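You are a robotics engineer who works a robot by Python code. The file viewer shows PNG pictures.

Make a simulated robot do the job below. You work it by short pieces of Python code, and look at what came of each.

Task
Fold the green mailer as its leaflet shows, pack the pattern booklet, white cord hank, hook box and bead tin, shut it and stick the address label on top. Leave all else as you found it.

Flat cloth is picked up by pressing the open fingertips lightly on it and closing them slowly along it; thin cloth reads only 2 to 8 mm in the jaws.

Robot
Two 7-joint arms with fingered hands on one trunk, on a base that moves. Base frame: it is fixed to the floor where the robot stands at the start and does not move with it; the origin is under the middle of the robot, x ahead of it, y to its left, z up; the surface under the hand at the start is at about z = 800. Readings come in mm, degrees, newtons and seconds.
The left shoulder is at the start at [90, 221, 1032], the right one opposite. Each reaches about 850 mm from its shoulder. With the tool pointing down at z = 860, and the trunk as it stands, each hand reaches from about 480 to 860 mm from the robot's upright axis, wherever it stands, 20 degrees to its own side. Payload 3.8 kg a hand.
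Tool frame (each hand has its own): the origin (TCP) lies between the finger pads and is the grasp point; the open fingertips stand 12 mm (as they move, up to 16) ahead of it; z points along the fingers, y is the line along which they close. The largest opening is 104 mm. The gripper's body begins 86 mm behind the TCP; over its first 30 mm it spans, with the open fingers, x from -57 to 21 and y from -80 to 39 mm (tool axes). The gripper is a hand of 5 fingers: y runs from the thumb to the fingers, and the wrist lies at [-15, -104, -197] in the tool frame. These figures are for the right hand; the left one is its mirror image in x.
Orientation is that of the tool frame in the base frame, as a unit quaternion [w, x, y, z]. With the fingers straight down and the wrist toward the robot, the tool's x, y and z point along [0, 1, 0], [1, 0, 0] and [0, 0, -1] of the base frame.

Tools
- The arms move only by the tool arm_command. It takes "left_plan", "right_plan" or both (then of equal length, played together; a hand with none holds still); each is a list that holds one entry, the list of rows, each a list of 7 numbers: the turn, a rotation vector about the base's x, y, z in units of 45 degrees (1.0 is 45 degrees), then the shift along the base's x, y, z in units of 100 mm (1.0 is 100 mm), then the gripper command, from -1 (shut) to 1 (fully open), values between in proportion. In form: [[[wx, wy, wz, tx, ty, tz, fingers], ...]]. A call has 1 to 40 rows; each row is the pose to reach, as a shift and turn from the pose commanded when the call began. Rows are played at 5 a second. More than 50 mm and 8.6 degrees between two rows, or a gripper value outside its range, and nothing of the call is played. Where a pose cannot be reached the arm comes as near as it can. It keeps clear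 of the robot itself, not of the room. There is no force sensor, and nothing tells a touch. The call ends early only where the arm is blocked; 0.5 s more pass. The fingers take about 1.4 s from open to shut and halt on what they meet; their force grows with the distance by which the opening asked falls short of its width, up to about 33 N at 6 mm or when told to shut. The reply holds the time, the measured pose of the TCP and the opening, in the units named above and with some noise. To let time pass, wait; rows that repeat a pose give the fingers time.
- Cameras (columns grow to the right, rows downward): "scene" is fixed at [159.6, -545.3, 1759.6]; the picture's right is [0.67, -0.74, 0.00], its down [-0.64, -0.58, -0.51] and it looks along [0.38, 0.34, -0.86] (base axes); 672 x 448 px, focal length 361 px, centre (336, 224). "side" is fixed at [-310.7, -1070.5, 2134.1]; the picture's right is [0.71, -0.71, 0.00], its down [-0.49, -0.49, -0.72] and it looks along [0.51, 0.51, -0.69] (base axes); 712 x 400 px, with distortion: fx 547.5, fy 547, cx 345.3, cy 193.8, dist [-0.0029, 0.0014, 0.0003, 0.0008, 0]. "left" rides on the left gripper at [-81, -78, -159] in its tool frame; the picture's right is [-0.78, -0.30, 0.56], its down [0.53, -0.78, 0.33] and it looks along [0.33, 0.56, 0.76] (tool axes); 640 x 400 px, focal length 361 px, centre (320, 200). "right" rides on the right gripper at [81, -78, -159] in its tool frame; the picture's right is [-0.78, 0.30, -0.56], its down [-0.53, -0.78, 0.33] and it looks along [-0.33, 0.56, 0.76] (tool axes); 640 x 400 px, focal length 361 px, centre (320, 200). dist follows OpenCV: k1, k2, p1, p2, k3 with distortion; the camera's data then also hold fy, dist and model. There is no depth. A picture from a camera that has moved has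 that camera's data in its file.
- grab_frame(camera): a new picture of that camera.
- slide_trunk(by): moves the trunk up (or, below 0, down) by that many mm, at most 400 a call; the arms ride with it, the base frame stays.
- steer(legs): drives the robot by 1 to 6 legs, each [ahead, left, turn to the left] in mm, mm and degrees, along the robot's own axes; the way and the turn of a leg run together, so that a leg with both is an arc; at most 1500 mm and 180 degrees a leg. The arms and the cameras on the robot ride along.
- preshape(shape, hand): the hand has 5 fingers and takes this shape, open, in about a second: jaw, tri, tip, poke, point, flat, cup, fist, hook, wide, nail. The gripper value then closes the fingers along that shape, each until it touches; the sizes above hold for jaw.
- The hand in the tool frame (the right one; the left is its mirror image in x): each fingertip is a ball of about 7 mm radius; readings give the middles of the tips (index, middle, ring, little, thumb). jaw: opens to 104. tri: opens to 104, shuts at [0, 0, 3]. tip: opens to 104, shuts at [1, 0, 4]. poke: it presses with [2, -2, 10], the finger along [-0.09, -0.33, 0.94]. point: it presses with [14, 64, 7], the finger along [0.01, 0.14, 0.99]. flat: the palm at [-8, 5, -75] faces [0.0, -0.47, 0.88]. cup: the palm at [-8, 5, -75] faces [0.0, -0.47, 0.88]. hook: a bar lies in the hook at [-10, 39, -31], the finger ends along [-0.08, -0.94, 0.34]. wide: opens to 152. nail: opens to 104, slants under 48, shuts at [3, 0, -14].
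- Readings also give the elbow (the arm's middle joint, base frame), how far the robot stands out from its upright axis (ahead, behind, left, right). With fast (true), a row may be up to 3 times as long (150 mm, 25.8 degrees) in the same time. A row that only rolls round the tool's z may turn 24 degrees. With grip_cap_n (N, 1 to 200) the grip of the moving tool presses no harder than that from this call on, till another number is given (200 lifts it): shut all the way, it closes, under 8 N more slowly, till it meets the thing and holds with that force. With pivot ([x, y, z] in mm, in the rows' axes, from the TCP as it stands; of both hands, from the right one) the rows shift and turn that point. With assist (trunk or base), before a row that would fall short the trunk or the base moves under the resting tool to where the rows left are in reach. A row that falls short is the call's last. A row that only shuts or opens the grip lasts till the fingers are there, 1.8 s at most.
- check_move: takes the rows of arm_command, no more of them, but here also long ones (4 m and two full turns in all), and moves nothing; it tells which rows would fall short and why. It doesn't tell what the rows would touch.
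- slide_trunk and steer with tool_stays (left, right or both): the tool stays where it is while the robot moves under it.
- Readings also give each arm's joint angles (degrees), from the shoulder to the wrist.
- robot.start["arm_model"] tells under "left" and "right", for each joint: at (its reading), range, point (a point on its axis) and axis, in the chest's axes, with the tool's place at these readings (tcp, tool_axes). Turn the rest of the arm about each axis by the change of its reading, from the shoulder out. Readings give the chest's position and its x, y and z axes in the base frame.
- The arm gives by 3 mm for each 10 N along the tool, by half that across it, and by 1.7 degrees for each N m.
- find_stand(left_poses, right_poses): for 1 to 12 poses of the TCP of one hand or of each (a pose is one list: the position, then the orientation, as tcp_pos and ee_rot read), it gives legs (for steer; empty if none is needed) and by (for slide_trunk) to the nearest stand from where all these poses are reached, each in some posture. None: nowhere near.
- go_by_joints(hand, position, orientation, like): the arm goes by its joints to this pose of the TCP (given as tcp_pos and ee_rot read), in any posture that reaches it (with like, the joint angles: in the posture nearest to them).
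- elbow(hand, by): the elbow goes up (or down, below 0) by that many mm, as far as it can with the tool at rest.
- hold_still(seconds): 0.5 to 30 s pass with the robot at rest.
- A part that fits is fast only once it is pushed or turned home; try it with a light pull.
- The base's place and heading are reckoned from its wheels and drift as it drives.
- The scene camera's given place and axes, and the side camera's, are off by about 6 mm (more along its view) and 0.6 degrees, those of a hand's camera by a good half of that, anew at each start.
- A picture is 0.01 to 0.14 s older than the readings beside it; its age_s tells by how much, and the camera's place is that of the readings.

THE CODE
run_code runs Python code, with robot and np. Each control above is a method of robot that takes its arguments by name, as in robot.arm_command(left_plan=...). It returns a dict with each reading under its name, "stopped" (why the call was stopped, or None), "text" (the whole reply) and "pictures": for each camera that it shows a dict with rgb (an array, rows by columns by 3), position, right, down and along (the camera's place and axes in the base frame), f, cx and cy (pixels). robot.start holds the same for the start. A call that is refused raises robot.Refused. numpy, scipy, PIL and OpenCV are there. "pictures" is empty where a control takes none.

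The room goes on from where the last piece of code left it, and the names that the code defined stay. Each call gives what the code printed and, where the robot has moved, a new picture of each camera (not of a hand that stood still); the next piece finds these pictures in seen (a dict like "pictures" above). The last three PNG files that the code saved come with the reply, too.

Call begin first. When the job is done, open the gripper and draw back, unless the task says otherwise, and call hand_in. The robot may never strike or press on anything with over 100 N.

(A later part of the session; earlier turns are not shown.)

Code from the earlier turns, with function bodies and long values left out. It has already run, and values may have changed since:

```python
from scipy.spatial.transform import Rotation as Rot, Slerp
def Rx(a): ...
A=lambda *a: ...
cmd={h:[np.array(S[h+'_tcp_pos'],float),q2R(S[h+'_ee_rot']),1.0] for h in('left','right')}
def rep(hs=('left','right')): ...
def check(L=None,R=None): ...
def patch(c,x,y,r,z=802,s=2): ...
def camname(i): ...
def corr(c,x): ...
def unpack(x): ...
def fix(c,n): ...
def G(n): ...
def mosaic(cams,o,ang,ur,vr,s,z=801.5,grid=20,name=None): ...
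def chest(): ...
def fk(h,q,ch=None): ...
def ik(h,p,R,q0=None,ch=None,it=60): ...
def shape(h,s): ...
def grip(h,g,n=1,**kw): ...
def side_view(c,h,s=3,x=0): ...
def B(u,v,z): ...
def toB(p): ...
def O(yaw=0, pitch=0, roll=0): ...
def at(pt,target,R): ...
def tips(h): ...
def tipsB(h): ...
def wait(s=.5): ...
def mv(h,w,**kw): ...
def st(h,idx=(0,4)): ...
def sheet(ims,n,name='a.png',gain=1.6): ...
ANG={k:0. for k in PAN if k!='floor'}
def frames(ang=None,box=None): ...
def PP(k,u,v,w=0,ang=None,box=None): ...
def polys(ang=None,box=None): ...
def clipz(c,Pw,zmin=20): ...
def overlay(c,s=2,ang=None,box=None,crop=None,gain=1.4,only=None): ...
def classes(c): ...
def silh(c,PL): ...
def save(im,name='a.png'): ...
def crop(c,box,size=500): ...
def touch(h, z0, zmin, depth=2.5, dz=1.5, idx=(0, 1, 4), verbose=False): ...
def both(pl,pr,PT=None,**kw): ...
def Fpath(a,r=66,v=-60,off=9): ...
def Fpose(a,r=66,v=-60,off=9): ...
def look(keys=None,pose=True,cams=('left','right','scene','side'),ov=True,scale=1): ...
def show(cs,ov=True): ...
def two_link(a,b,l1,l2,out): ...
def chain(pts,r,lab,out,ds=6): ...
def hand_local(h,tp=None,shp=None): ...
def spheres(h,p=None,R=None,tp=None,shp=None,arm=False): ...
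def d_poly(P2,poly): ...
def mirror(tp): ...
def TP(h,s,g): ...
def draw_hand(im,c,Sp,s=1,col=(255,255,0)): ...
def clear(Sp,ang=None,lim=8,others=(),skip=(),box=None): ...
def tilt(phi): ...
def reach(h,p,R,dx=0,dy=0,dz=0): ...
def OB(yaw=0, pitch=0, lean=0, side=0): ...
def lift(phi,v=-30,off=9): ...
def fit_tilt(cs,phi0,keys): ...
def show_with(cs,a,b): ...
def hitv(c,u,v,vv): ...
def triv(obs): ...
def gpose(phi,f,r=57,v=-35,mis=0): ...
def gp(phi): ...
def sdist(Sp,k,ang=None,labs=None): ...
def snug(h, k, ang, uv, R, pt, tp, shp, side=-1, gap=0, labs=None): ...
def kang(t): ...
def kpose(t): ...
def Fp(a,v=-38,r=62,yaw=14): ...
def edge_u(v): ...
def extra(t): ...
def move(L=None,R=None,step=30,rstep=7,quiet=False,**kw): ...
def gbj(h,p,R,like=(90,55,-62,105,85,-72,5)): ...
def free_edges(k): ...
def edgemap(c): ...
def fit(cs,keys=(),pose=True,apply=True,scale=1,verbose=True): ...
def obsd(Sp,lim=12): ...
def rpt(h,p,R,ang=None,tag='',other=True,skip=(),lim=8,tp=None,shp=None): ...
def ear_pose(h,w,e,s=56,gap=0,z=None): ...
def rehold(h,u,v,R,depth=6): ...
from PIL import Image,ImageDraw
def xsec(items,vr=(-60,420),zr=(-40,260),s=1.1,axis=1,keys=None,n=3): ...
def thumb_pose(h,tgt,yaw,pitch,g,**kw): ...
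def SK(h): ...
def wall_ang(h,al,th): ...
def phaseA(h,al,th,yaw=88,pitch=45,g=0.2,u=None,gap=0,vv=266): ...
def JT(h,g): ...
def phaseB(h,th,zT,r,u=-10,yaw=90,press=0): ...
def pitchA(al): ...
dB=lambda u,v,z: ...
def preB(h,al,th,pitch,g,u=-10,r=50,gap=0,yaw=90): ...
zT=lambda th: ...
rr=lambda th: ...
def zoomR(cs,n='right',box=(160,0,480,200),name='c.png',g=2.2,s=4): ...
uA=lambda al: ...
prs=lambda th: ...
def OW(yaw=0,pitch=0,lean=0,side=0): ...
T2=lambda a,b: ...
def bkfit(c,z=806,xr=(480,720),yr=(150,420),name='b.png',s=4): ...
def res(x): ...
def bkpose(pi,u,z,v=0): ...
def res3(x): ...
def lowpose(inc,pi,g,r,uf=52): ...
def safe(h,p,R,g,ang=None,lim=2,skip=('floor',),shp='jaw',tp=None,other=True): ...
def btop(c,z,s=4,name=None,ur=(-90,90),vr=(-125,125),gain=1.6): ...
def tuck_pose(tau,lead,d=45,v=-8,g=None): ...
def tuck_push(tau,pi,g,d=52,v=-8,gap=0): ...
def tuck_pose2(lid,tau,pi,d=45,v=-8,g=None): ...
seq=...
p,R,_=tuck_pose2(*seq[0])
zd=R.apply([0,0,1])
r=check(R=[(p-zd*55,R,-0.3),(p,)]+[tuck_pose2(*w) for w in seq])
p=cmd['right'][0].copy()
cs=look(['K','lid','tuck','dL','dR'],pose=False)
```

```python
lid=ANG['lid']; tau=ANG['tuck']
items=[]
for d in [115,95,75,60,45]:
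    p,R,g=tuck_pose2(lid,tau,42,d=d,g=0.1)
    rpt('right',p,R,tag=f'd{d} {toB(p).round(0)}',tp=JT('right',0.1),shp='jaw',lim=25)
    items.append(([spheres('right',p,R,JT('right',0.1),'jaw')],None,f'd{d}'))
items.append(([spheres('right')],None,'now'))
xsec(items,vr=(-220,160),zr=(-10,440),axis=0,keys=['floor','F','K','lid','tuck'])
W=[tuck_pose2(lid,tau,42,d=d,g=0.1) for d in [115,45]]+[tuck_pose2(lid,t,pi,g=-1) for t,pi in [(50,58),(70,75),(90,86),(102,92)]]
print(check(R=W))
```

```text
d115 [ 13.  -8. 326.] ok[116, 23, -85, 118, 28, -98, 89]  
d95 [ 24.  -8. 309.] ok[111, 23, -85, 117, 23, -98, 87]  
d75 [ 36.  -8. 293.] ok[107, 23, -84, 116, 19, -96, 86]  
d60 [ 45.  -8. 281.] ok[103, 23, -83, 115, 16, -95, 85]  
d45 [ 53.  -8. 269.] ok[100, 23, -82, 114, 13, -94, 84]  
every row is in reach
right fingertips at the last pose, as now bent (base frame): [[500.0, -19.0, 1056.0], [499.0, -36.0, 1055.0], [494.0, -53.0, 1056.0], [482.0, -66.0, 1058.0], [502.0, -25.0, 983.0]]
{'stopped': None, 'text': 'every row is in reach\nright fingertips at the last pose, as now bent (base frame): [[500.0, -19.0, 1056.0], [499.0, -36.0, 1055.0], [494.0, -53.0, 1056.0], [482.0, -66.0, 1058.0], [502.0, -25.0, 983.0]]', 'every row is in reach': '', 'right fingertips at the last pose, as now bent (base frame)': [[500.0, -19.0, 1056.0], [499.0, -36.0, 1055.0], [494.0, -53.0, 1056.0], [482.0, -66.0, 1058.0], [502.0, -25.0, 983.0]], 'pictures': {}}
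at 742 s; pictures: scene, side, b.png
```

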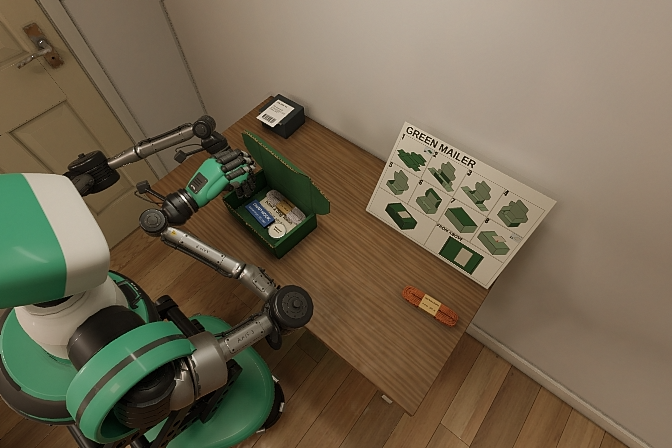

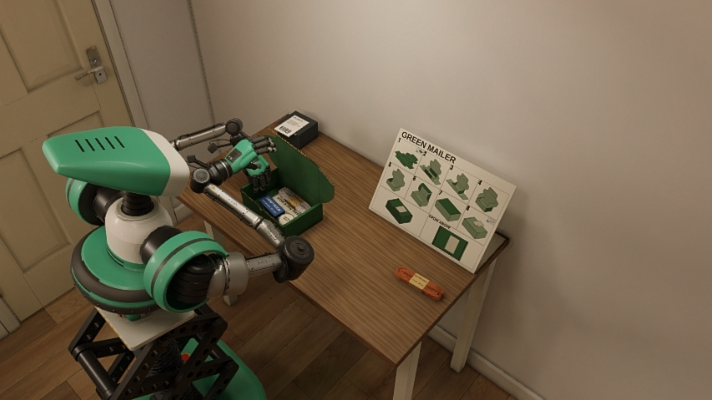

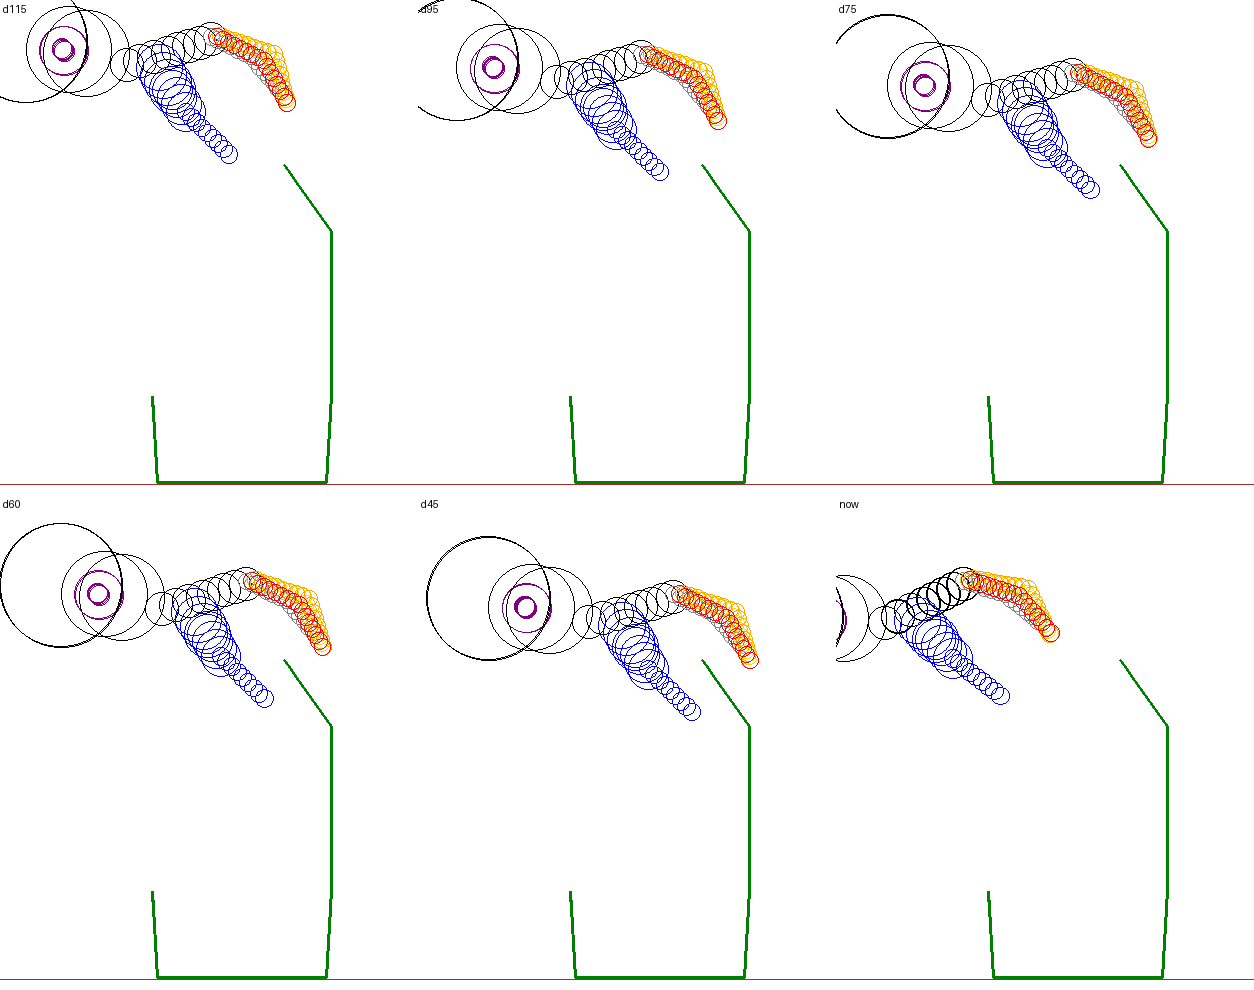

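```python
W=[tuck_pose2(lid,tau,44,d=d,g=0.1) for d in [115,80,45]]
move(R=W,step=20)
cs=look(None)
```

```text
right p [ 517.2  -26.8 1069.3] err [ 1.7 -2.1  0.7] rerr [-0.  -0.3 -0.4] gap 57.3 jaw J [72, 14, -59, 114, -11, -94, 59] elb [254, -312, 982]
at 744 s; pictures: scene, right, side, a.png
```

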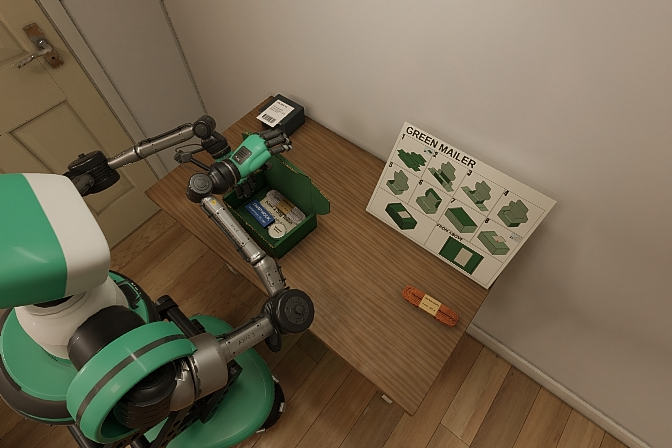

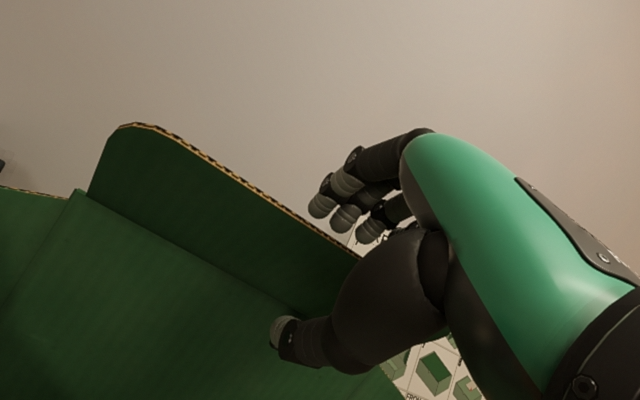

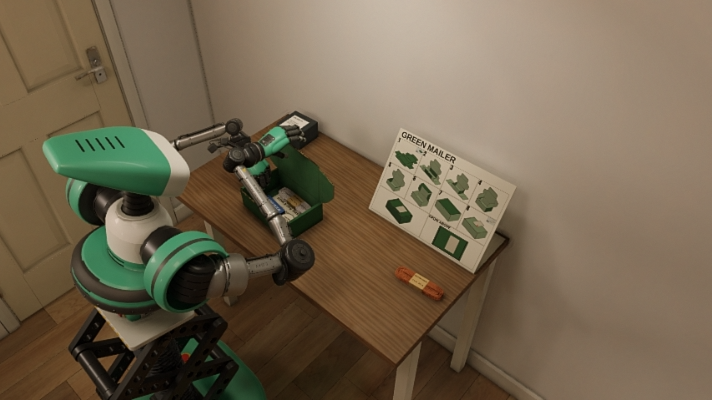

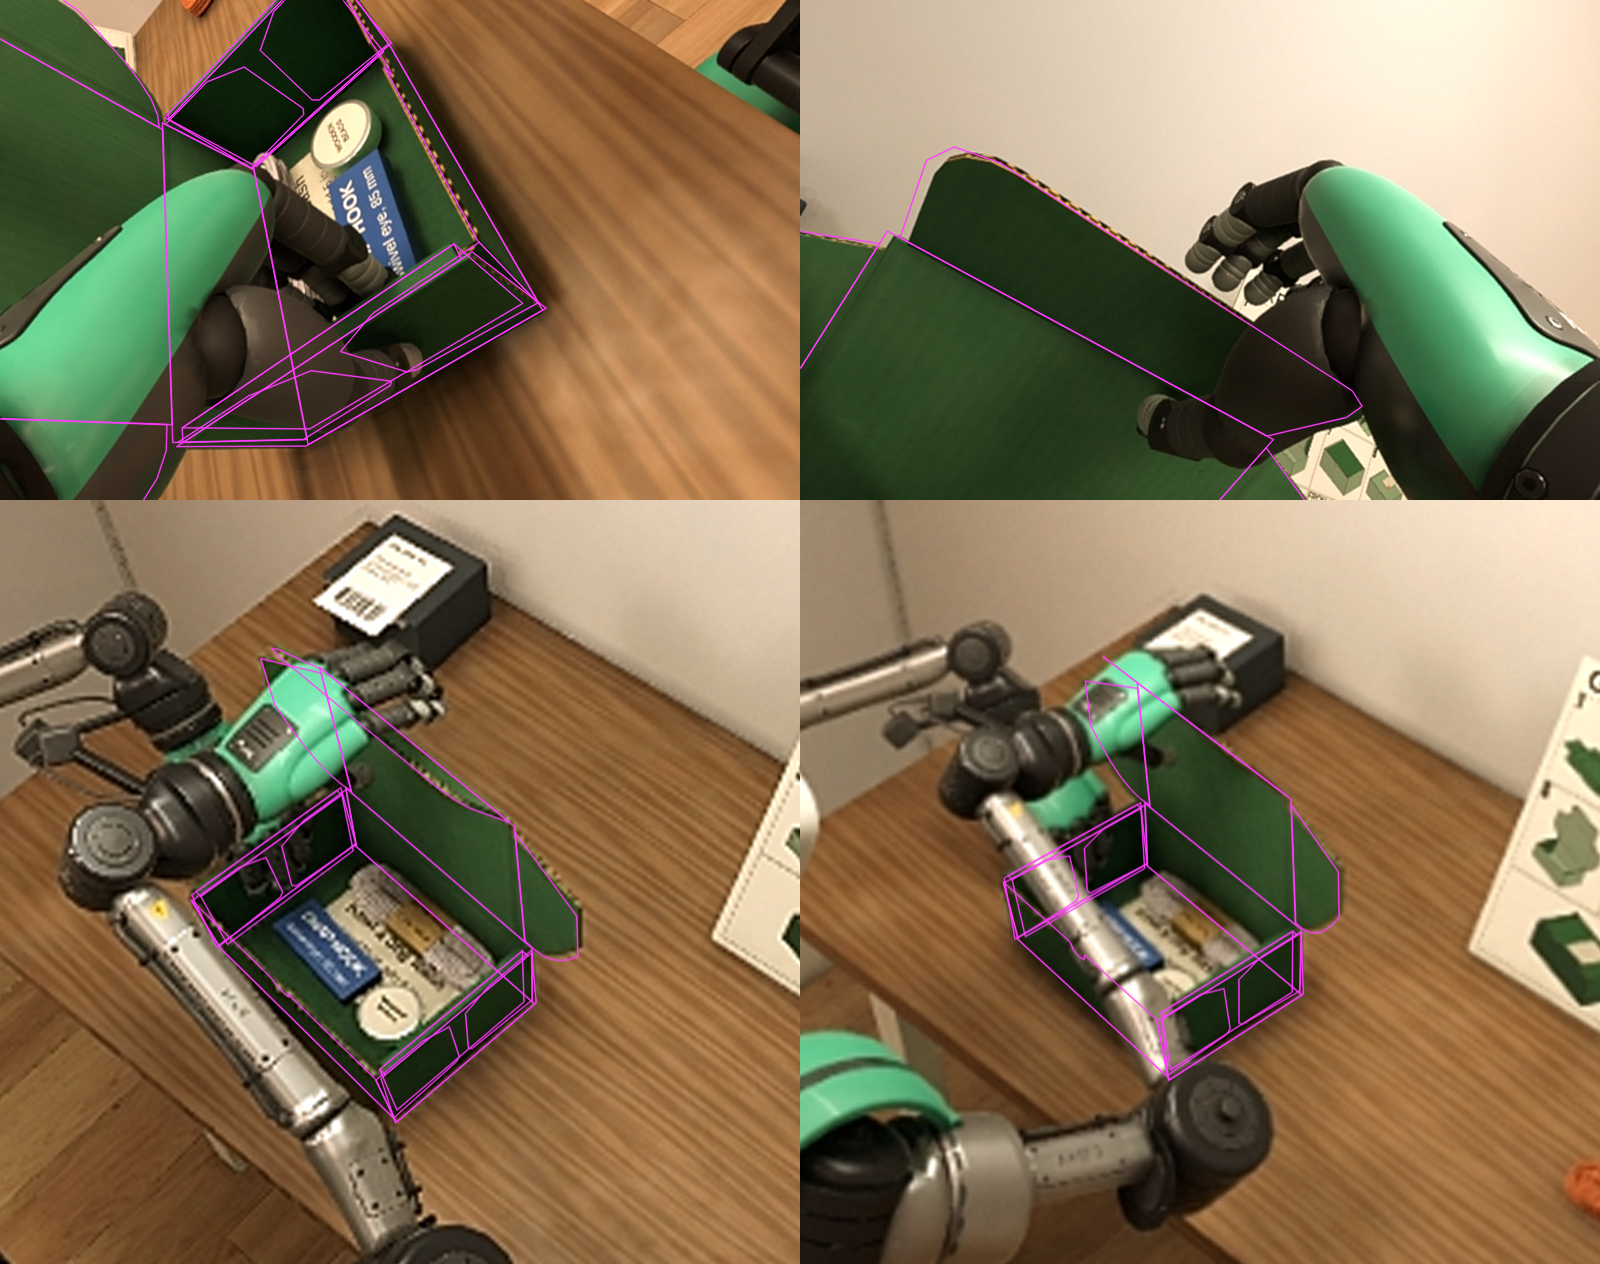

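```python
grip('right',-1,1,grip_cap_n=24); rep(['right'])
W=[tuck_pose2(lid,t,pi,g=-1) for t,pi in [(42,52),(50,61),(60,71),(70,80)]]
move(R=W,step=8,rstep=4)
ANG['tuck']=70
cs=look(['K','lid','tuck'],pose=False)
```

```text
right p [ 517.5  -26.3 1067.8] err [ 2.  -1.6 -0.8] rerr [-0.2 -0.1 -0.3] gap 0.2 jaw J [72, 14, -59, 114, -11, -94, 59] elb [254, -312, 982]
right p [ 497.3  -24.9 1044.4] err [-1.3 -1.1 -1.4] rerr [-0.3  0.1 -0.2] gap 0.2 jaw J [66, 23, -80, 113, -58, -84, 84] elb [231, -352, 949]
fit o [462.8 -13.7 800. ] a -3.2 {'K': 88.0, 'lid': 1.7, 'tuck': 73.4}
at 750 s; pictures: scene, right, side, a.png
```

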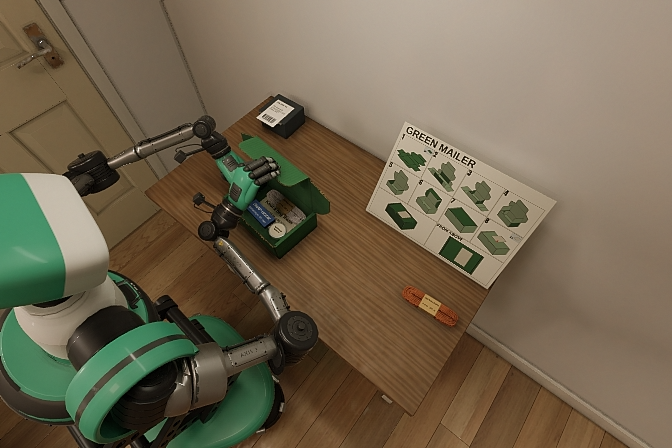

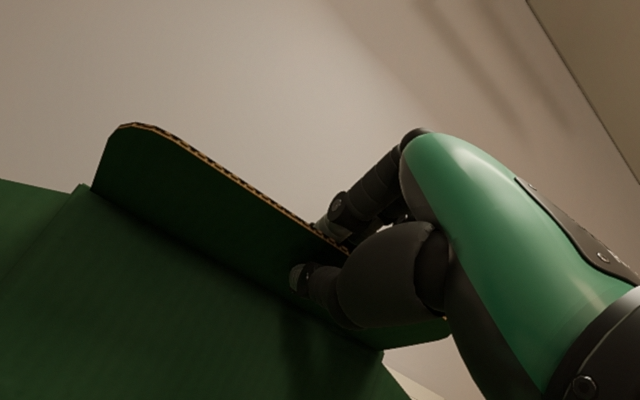

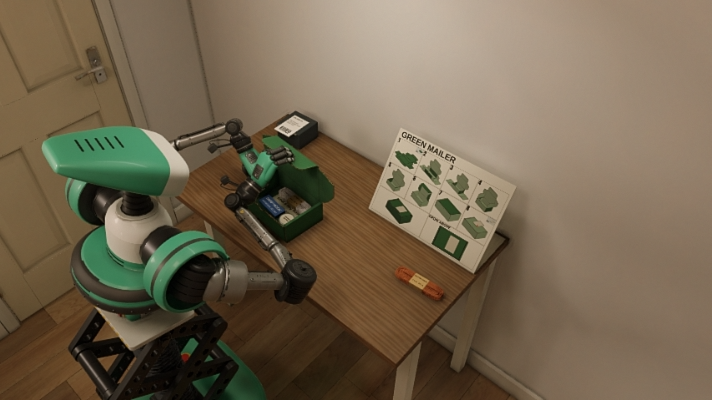

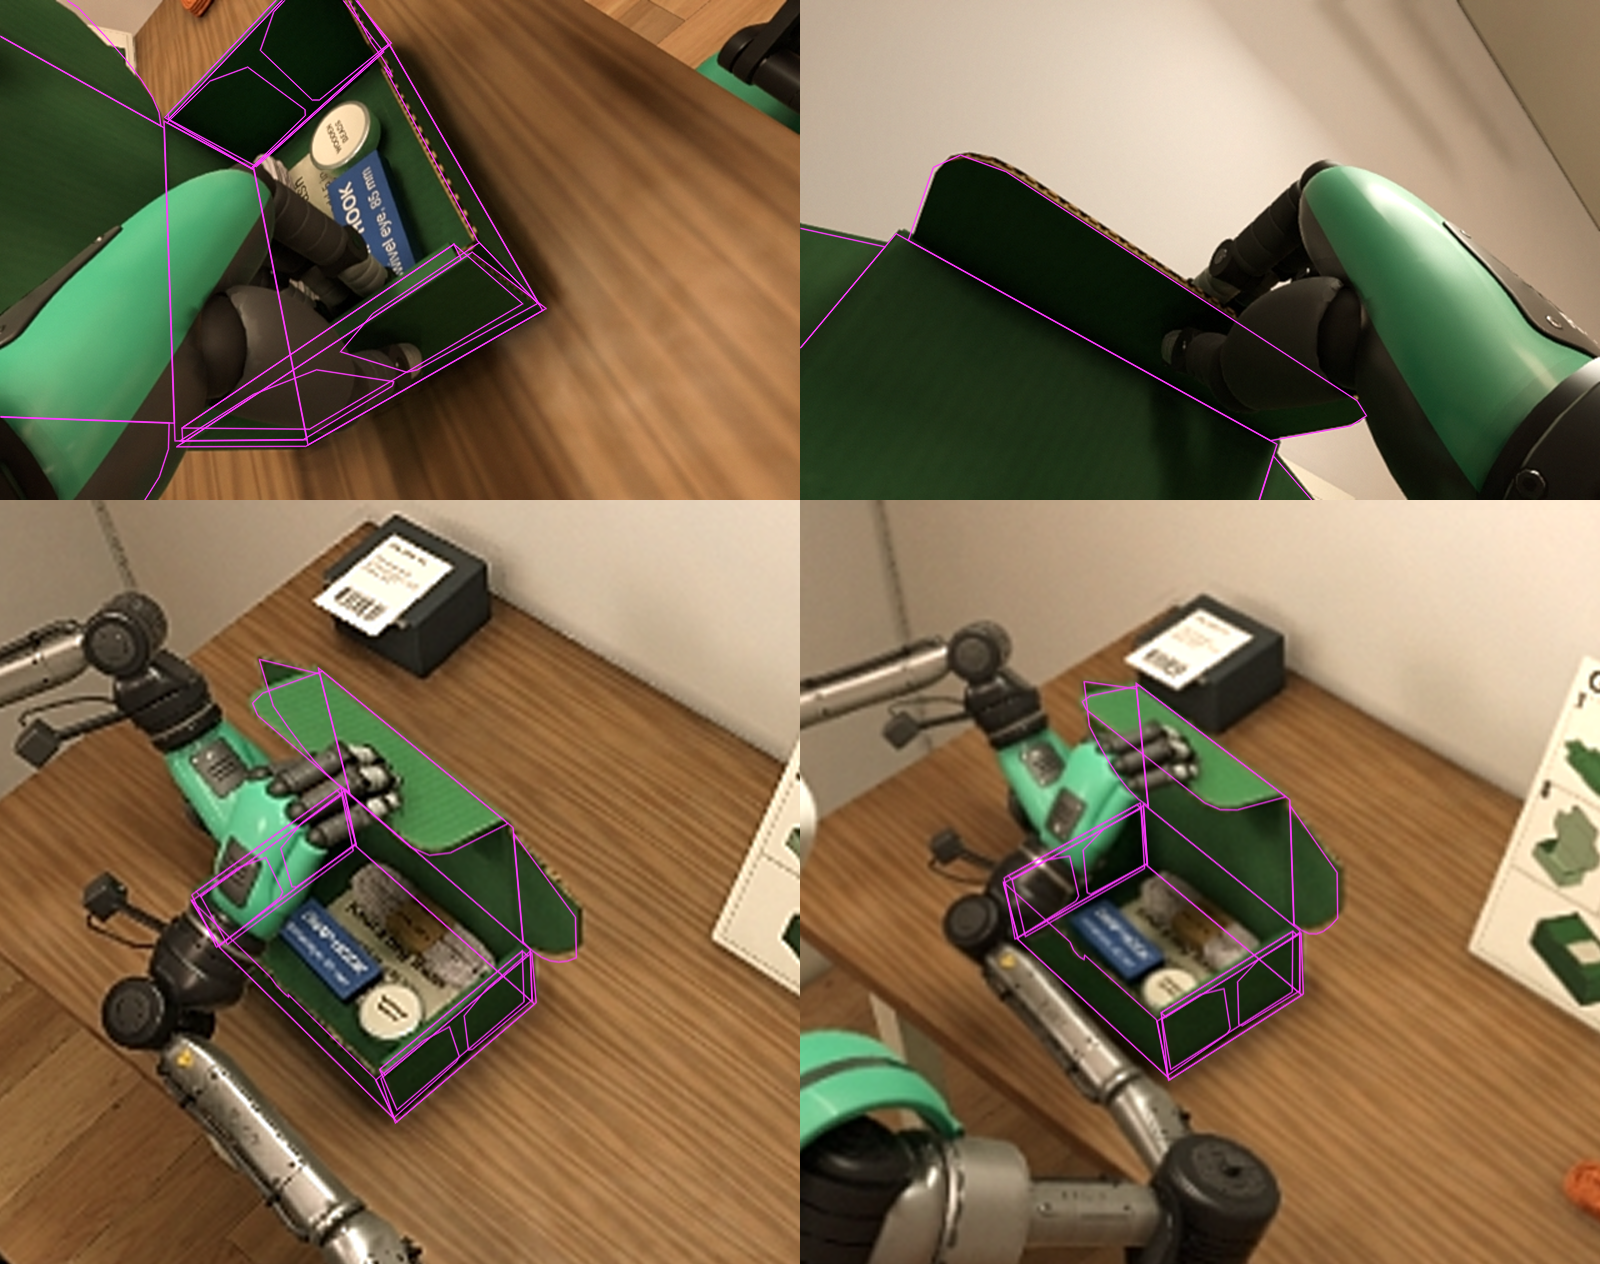

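```python
ANG['K']=86.5; ANG['lid']=lid
for t,pi in [(80,86),(90,90),(100,94),(106,96)]:
    p,R,g=tuck_pose2(lid,t,pi,g=-1)
    rpt('right',p,R,ang={'tuck':t},tag=f't{t} {toB(p).round(0)}',tp=JT('right',-1),shp='jaw',lim=25)
W=[tuck_pose2(lid,t,pi,g=-1) for t,pi in [(80,86),(90,90),(100,94),(106,96)]]
print(check(R=W)['text'])
```

```text
t80 [ 35.  -8. 238.] ok[54, 20, -72, 109, -73, -75, 86] index-tuck-:-2 middle-tuck-:-2 ring-tuck-:-1 little-tuck-:-1 thumb-tuck+:-2 
t90 [ 34.  -8. 230.] ok[50, 19, -70, 106, -82, -73, 90] index-tuck-:-2 middle-tuck-:-2 ring-tuck-:-0 little-tuck-:1 thumb-tuck+:-2 
t100 [ 34.  -8. 222.] ok[47, 18, -68, 102, -91, -71, 95] wrist-F-:21 index-tuck-:-2 middle-tuck-:-2 ring-tuck-:0 little-tuck-:2 thumb-tuck+:-2 
t106 [ 36.  -8. 217.] ok[45, 17, -67, 99, -95, -70, 98] wrist-F-:13 index-tuck-:-2 middle-tuck-:-2 ring-tuck-:0 little-tuck-:3 thumb-tuck+:-2 
every row is in reach
right fingertips at the last pose, as now bent (base frame): [[502.0, -20.0, 1021.0], [500.0, -37.0, 1022.0], [496.0, -53.0, 1022.0], [483.0, -68.0, 1021.0], [502.0, -26.0, 1009.0]]
every row is in reach
right fingertips at the last pose, as now bent (base frame): [[502.0, -20.0, 1021.0], [500.0, -37.0, 1022.0], [496.0, -53.0, 1022.0], [483.0, -68.0, 1021.0], [502.0, -26.0, 1009.0]]
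at 750 s; pictures: scene, side
```

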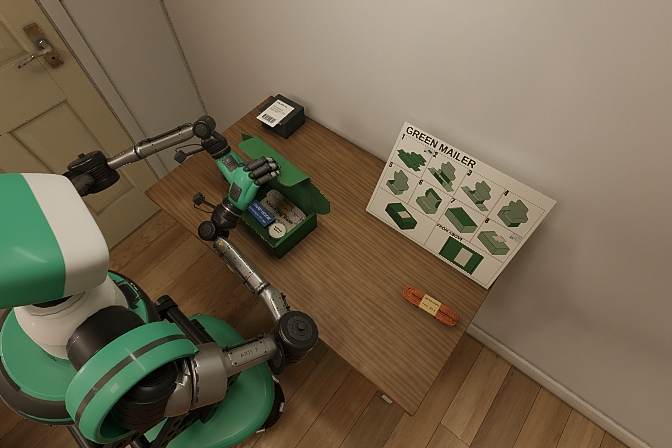

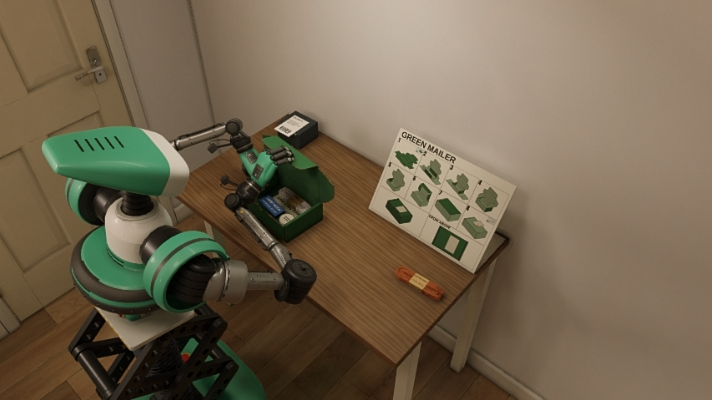

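```python
W=[tuck_pose2(lid,t,pi,g=-1) for t,pi in [(80,86),(90,90),(100,92)]]
move(R=W,step=8,rstep=4)
ANG['tuck']=100
cs=look(['K','lid','tuck'],pose=False)
```

```text
right p [ 494.7  -24.1 1024.4] err [-2.  -0.4  2.3] rerr [-0.1 -0.2  0. ] gap 0.2 jaw J [66, 22, -87, 104, -74, -87, 96] elb [222, -345, 944]
fit o [462.8 -13.7 800. ] a -3.2 {'K': 88.2, 'lid': 1.9, 'tuck': 98.3}
at 751 s; pictures: scene, right, side, a.png
```

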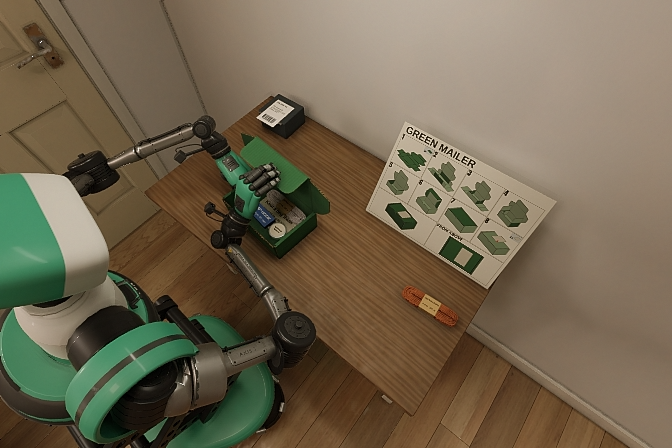

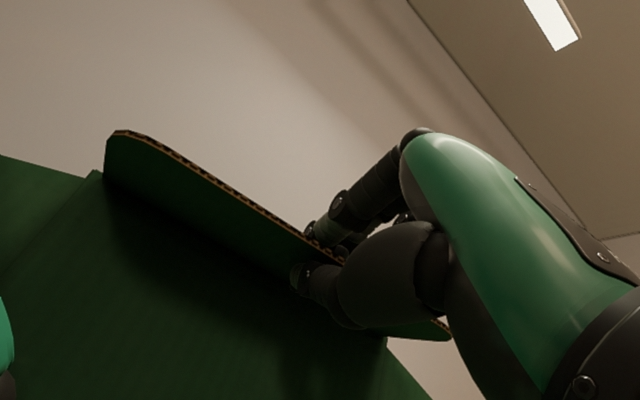

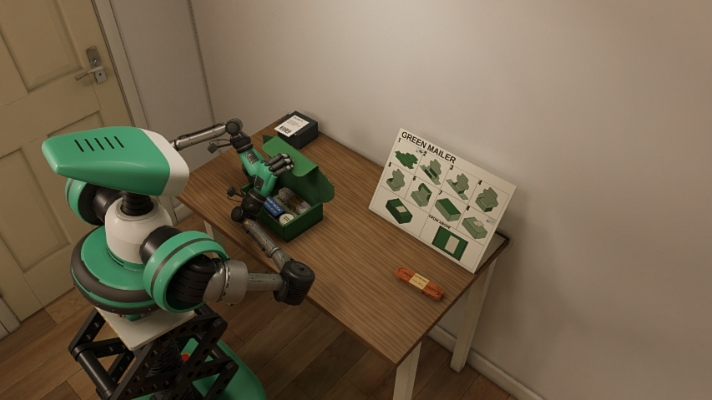

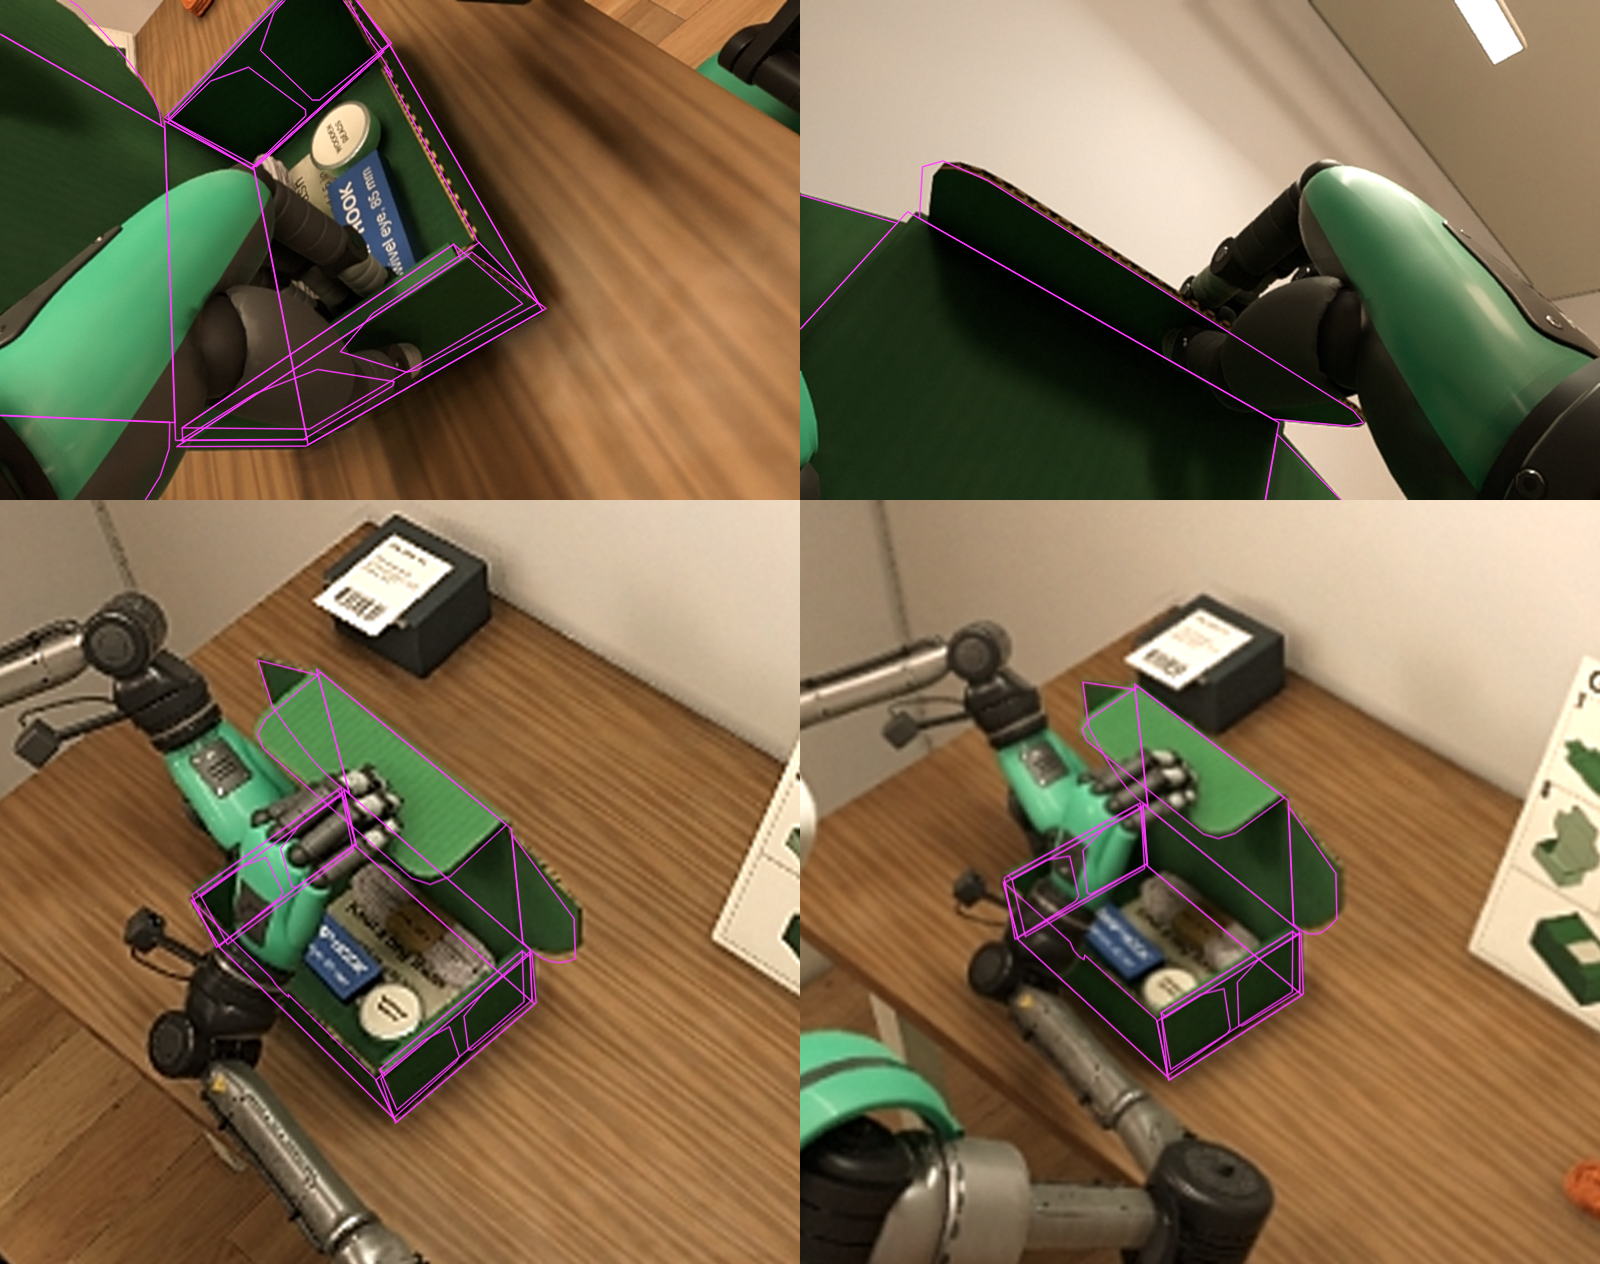

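```python
ANG['K']=87; lid=3.0
move(R=[tuck_pose2(lid,t,pi,g=-1) for t,pi in [(108,94)]],step=6,rstep=3)
ANG['tuck']=106
cs=look(['K','lid','tuck'],pose=False)
ANG['K']=87
move(R=[tuck_pose2(lid,t,pi,g=-1) for t,pi in [(95,88),(80,78),(68,68)]],step=8,rstep=4)
grip('right',0.0,2)
ANG['tuck']=66
cs=look(['K','lid','tuck'],pose=False)
```

```text
right p [ 496.2  -24.1 1019. ] err [-0.9 -0.4  3.2] rerr [-0.1 -0.9 -0.2] gap 0.2 jaw J [65, 22, -88, 101, -77, -88, 98] elb [223, -346, 942]
fit o [462.8 -13.7 800. ] a -3.2 {'K': 86.9, 'lid': 3.5, 'tuck': 106.7}
right p [ 498.9  -24.7 1047.1] err [ 0.5 -1.  -0.8] rerr [-0.4 -0.  -0.2] gap 0.2 jaw J [66, 22, -74, 117, -43, -86, 75] elb [232, -346, 947]
fit o [462.8 -13.7 800. ] a -3.2 {'K': 88.2, 'lid': 1.4, 'tuck': 69.4}
at 756 s; pictures: scene, right, side, a.png
```

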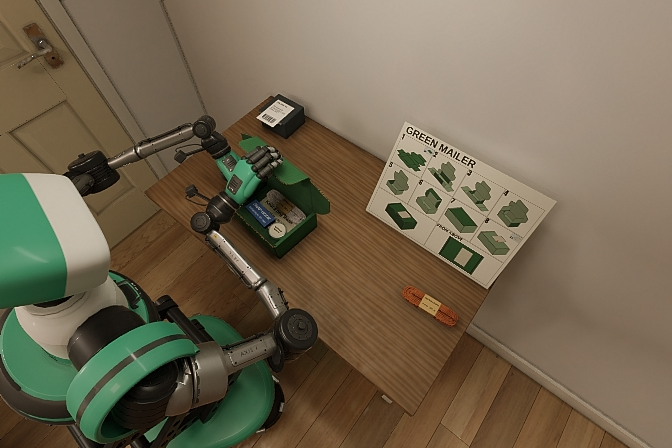

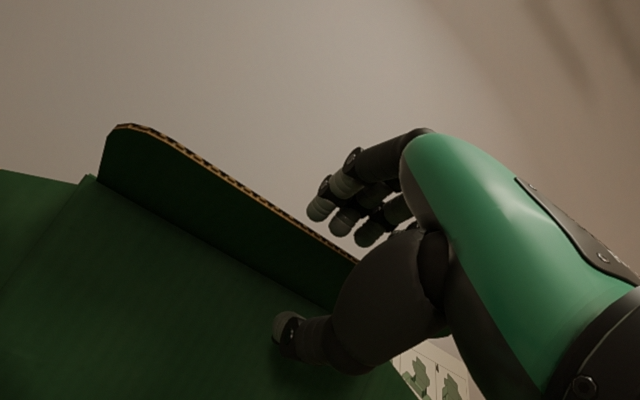

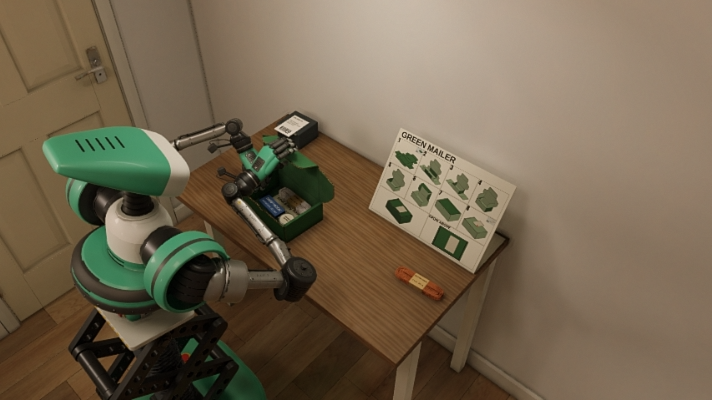

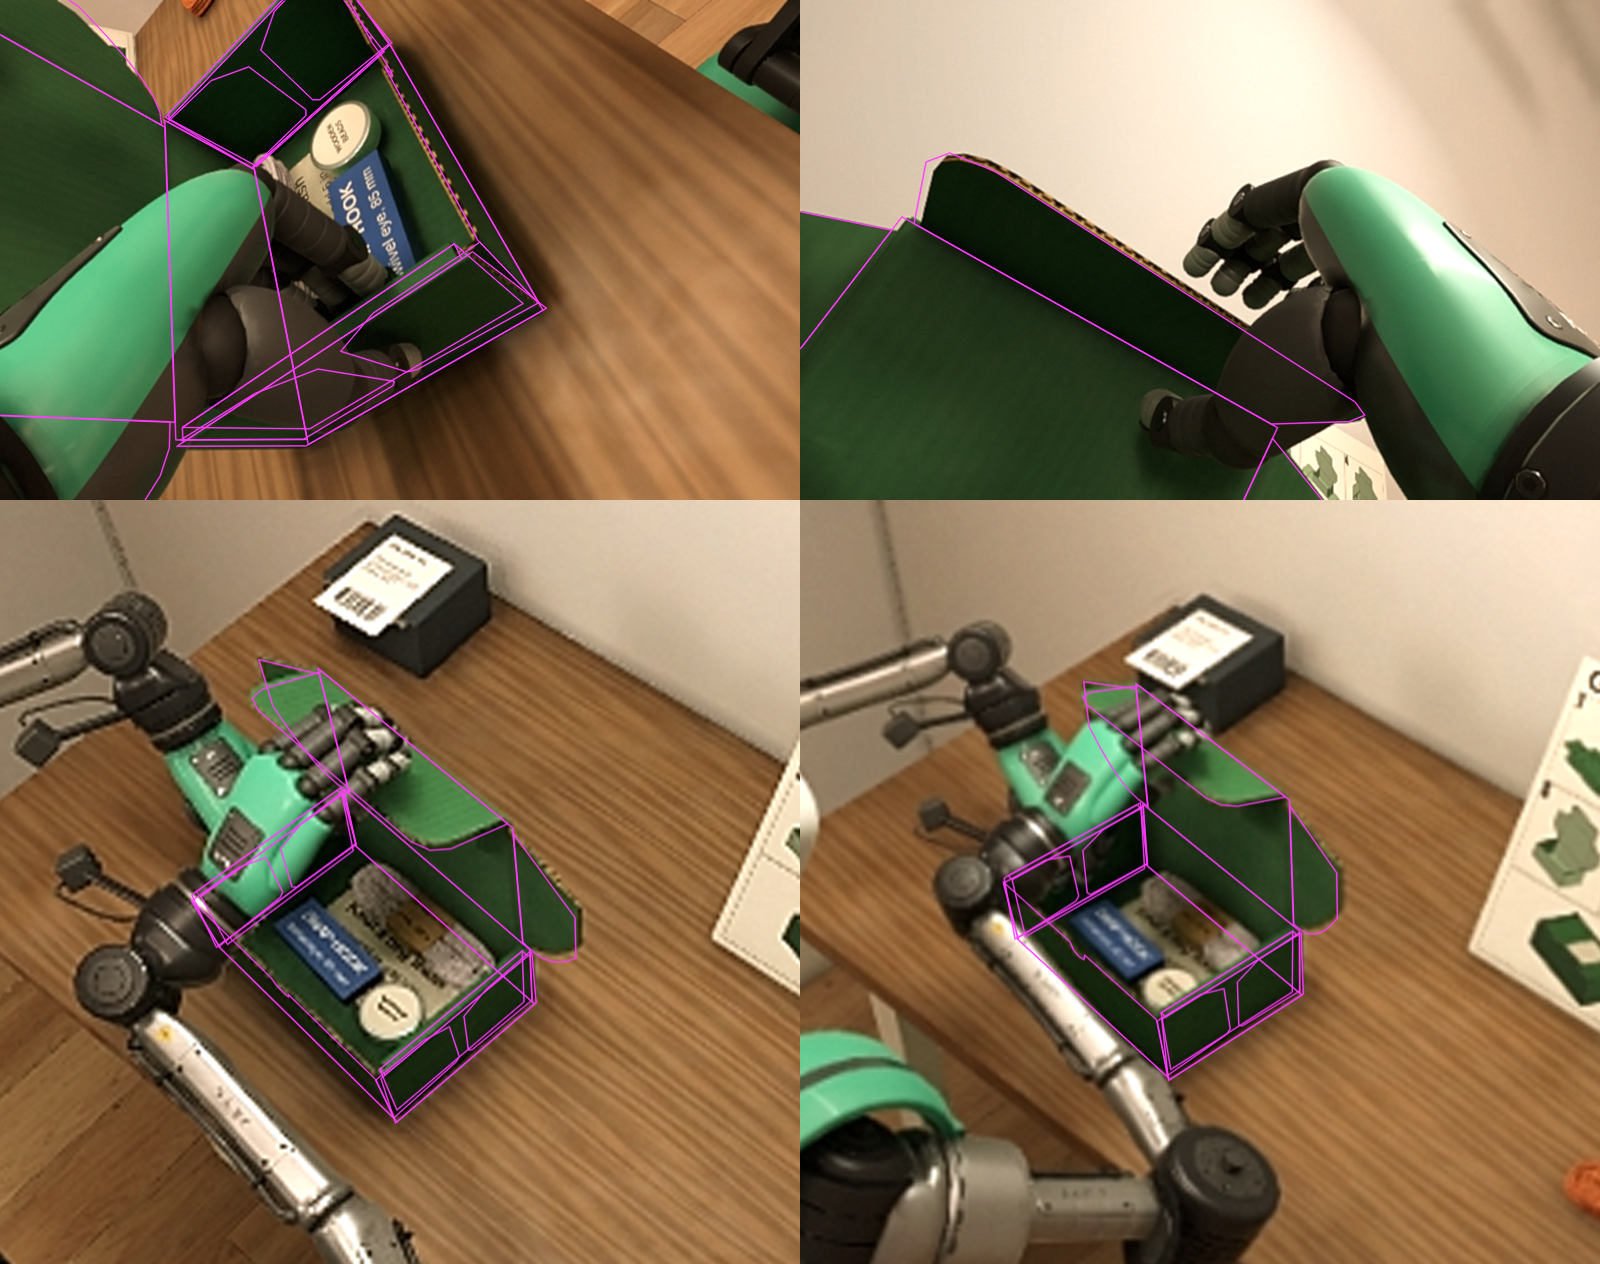

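```python
ANG['K']=87; ANG['lid']=2.7
def dust_pose(h,phi,lead,d=45,s=102,g=None,lid=None,lean_add=0):
    sg=-1 if h=='right' else 1; k='dR' if h=='right' else 'dL'
    ang={k:phi}; 
    if lid is not None: ang['lid']=lid
    lam=ANG['K']+ang.get('lid',ANG['lid'])-90
    R=OB(-sg*90,90+phi+lead,lean=90-lam+lean_add)
    return at(A(0,0,3),PP(k,156+s,sg*(107.5+d),0,ang=ang),R),R,g
for d in [125,85,45]:
    p,R,g=dust_pose('right',6,5,d=d)
    rpt('right',p,R,tag=f'd{d} {toB(p).round(0)}',tp=JT('right',0),shp='jaw',lim=25)
for phi,lead in [(6,20),(20,15),(40,8),(60,0),(70,-8),(80,-15)]:
    p,R,g=dust_pose('right',phi,lead)
    rpt('right',p,R,ang={'dR':phi},tag=f'phi{phi} {toB(p).round(0)}',tp=JT('right',-1),shp='jaw',lim=25)
print(robot.start['arm_model']['right'])
```

```text
d125 [  68. -235.  182.] ok[23, 60, -17, 105, 138, -18, 14]  
d85 [  72. -195.  182.] ok[30, 59, -27, 107, 131, -12, 20]  
d45 [  76. -155.  182.] ok[40, 59, -40, 108, 122, -5, 31] index-dR-:24 middle-dR-:25 thumb-dR+:24 
phi6 [  75. -155.  182.] ok[23, 45, -22, 118, 12, -19, 124] index-dR-:-2 middle-dR-:-2 ring-dR-:-2 little-dR-:-5 thumb-dR+:-3 
phi20 [  64. -152.  182.] ok[20, 42, -24, 124, -11, -31, 142] index-dR-:-2 middle-dR-:-2 ring-dR-:-1 little-dR-:-3 thumb-dR+:-2 
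phi40 [  50. -144.  183.] NO78[-66, 125, 62, 130, -20, -79, 172] index-dR-:-2 middle-dR-:-2 ring-dR-:-1 little-dR-:-1 thumb-dR+:-2 
phi60 [  40. -131.  183.] ok[17, 19, -33, 128, -47, -60, 144] index-dR-:-2 middle-dR-:-2 ring-dR-:-0 little-dR-:1 thumb-dR+:-2 
phi70 [  36. -124.  183.] ok[18, 18, -36, 127, -51, -63, 145] index-dR-:-2 middle-dR-:-2 ring-dR-:0 little-dR-:3 thumb-dR+:-2 
phi80 [  34. -117.  183.] ok[19, 14, -38, 125, -55, -67, 145] index-dR-:-2 middle-dR-:-2 ring-dR-:0 little-dR-:5 thumb-dR+:-3 
{'at': [24.51, 86.83, 36.28, 134.7, 93.18, -97.21, 43.21], 'range': [[-66.0, 170.0], [-23.0, 147.0], [-147.0, 147.0], [2.0, 144.0], [-164.0, 164.0], [-115.0, 115.0], [-172.0, 172.0]], 'point': [[39.6, -152.0, 0.2], [39.6, -221.0, 0.2], [41.6, -308.5, -4.2], [60.8, -513.6, 11.3], [106.1, -464.0, 97.2], [179.9, -312.5, 243.3], [224.1, -312.6, 210.5]], 'axis': [[0.0, -1.0, 0.0001], [-0.9098, 0.0, -0.4151], [0.0229, -0.9985, -0.0503], [-0.8725, -0.0445, 0.4866], [0.3308, 0.6791, 0.6553], [0.4075, -0.7291, 0.5499], [0.8029, -0.0009, -0.5961]], 'slides': [False, False, False, False, False, False, False], 'tcp': [335.8, -297.7, 83.6], 'tool_axes': [[0.0009, 1.0, -0.0002], [0.9593, -0.0008, 0.2824], [0.2824, -0.0005, -0.9593]]}
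at 756 s; pictures: none, as the robot has not moved
```

```python
p0,R0,_=tuck_pose2(ANG['lid'],69,68,d=115)
pa,Ra,_=dust_pose('right',6,-6,d=135)
from scipy.spatial.transform import Slerp
sl=Slerp([0,1],Rot.concatenate([R0,Ra]))
W=[(p0,R0,0),(B(-10,-120,285),sl(0.3),0),(B(20,-230,250),sl(0.7),0),(pa,Ra,0)]
for w in W: rpt('right',w[0],w[1],tag=str(toB(w[0]).round(0)),tp=JT('right',0),shp='jaw',lim=30)
W2=[dust_pose('right',6,0,d=45,g=0)]+[dust_pose('right',phi,lead,g=-1) for phi,lead in [(6,10),(10,20),(20,15),(40,8),(60,0),(70,-8),(80,-15)]]
r=check(R=W+W2)
```

```text
[-28.  -8. 273.] ok[70, 20, -78, 128, -42, -98, 69]  
[ -10. -120.  285.] NO10[66, 59, -56, 144, -3, -70, 99]  
[  20. -230.  250.] ok[16, 93, -12, 126, 131, 3, 20]  
[  67. -245.  182.] ok[29, 54, -15, 94, 136, -39, 12]  
right hand would fall short: row 2, 3 (row 2: joint 4 at its end (1 is at the shoulder); short by 10.0 mm and 3.0 degrees; another posture of the arm reaches the last pose; with assist the robot looks for a place from which the rows are in reach)
right fingertips at the last pose, as now bent (base frame): [[507.0, -163.0, 988.0], [506.0, -163.0, 971.0], [503.0, -165.0, 955.0], [493.0, -172.0, 940.0], [481.0, -101.0, 982.0]]
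at 756 s; pictures: scene, side
```

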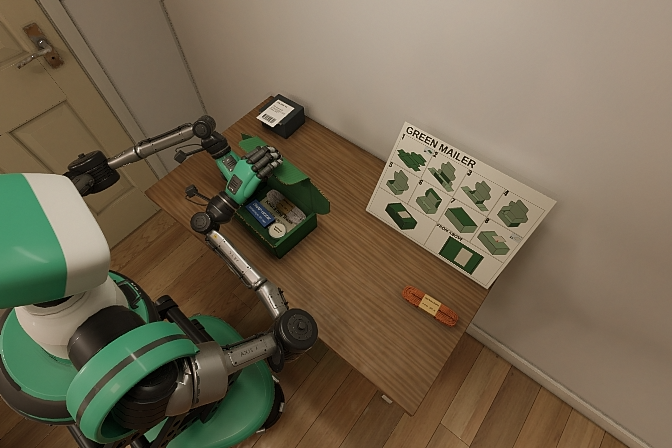

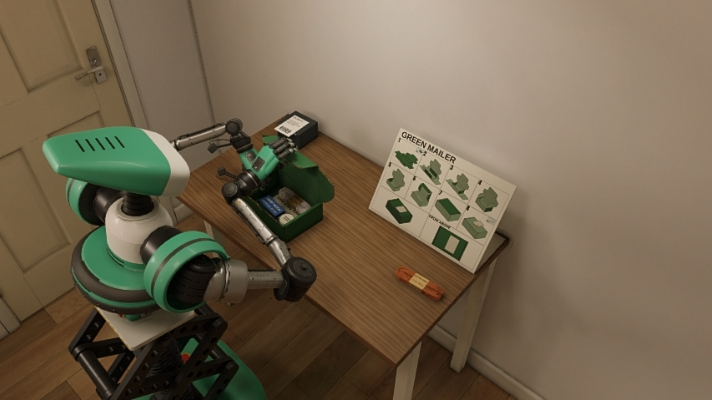

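```python
W=[(p0,R0,0),(B(-10,-20,320),R0,0),(B(45,-90,330),sl(0.25),0),(B(65,-190,310),sl(0.6),0),(B(65,-250,240),sl(0.9),0),(pa,Ra,0)]
for w in W: rpt('right',w[0],w[1],tag=str(toB(w[0]).round(0)),tp=JT('right',0),shp='jaw',lim=30)
r=check(R=W+W2)
```

```text
[-28.  -8. 273.] ok[70, 20, -78, 128, -42, -98, 69]  
[-10. -20. 320.] ok[80, 23, -76, 129, -30, -99, 70]  
[ 45. -90. 330.] ok[81, 47, -62, 132, 0, -73, 92]  
[  65. -190.  310.] ok[72, 75, -52, 123, 41, -24, 100]  
[  65. -250.  240.] ok[33, 67, -19, 103, 135, -28, 17]  
[  67. -245.  182.] ok[29, 54, -15, 94, 136, -39, 12]  
every row is in reach
right fingertips at the last pose, as now bent (base frame): [[507.0, -163.0, 988.0], [506.0, -163.0, 971.0], [503.0, -165.0, 955.0], [493.0, -172.0, 940.0], [481.0, -101.0, 982.0]]
at 756 s; pictures: scene, side
```

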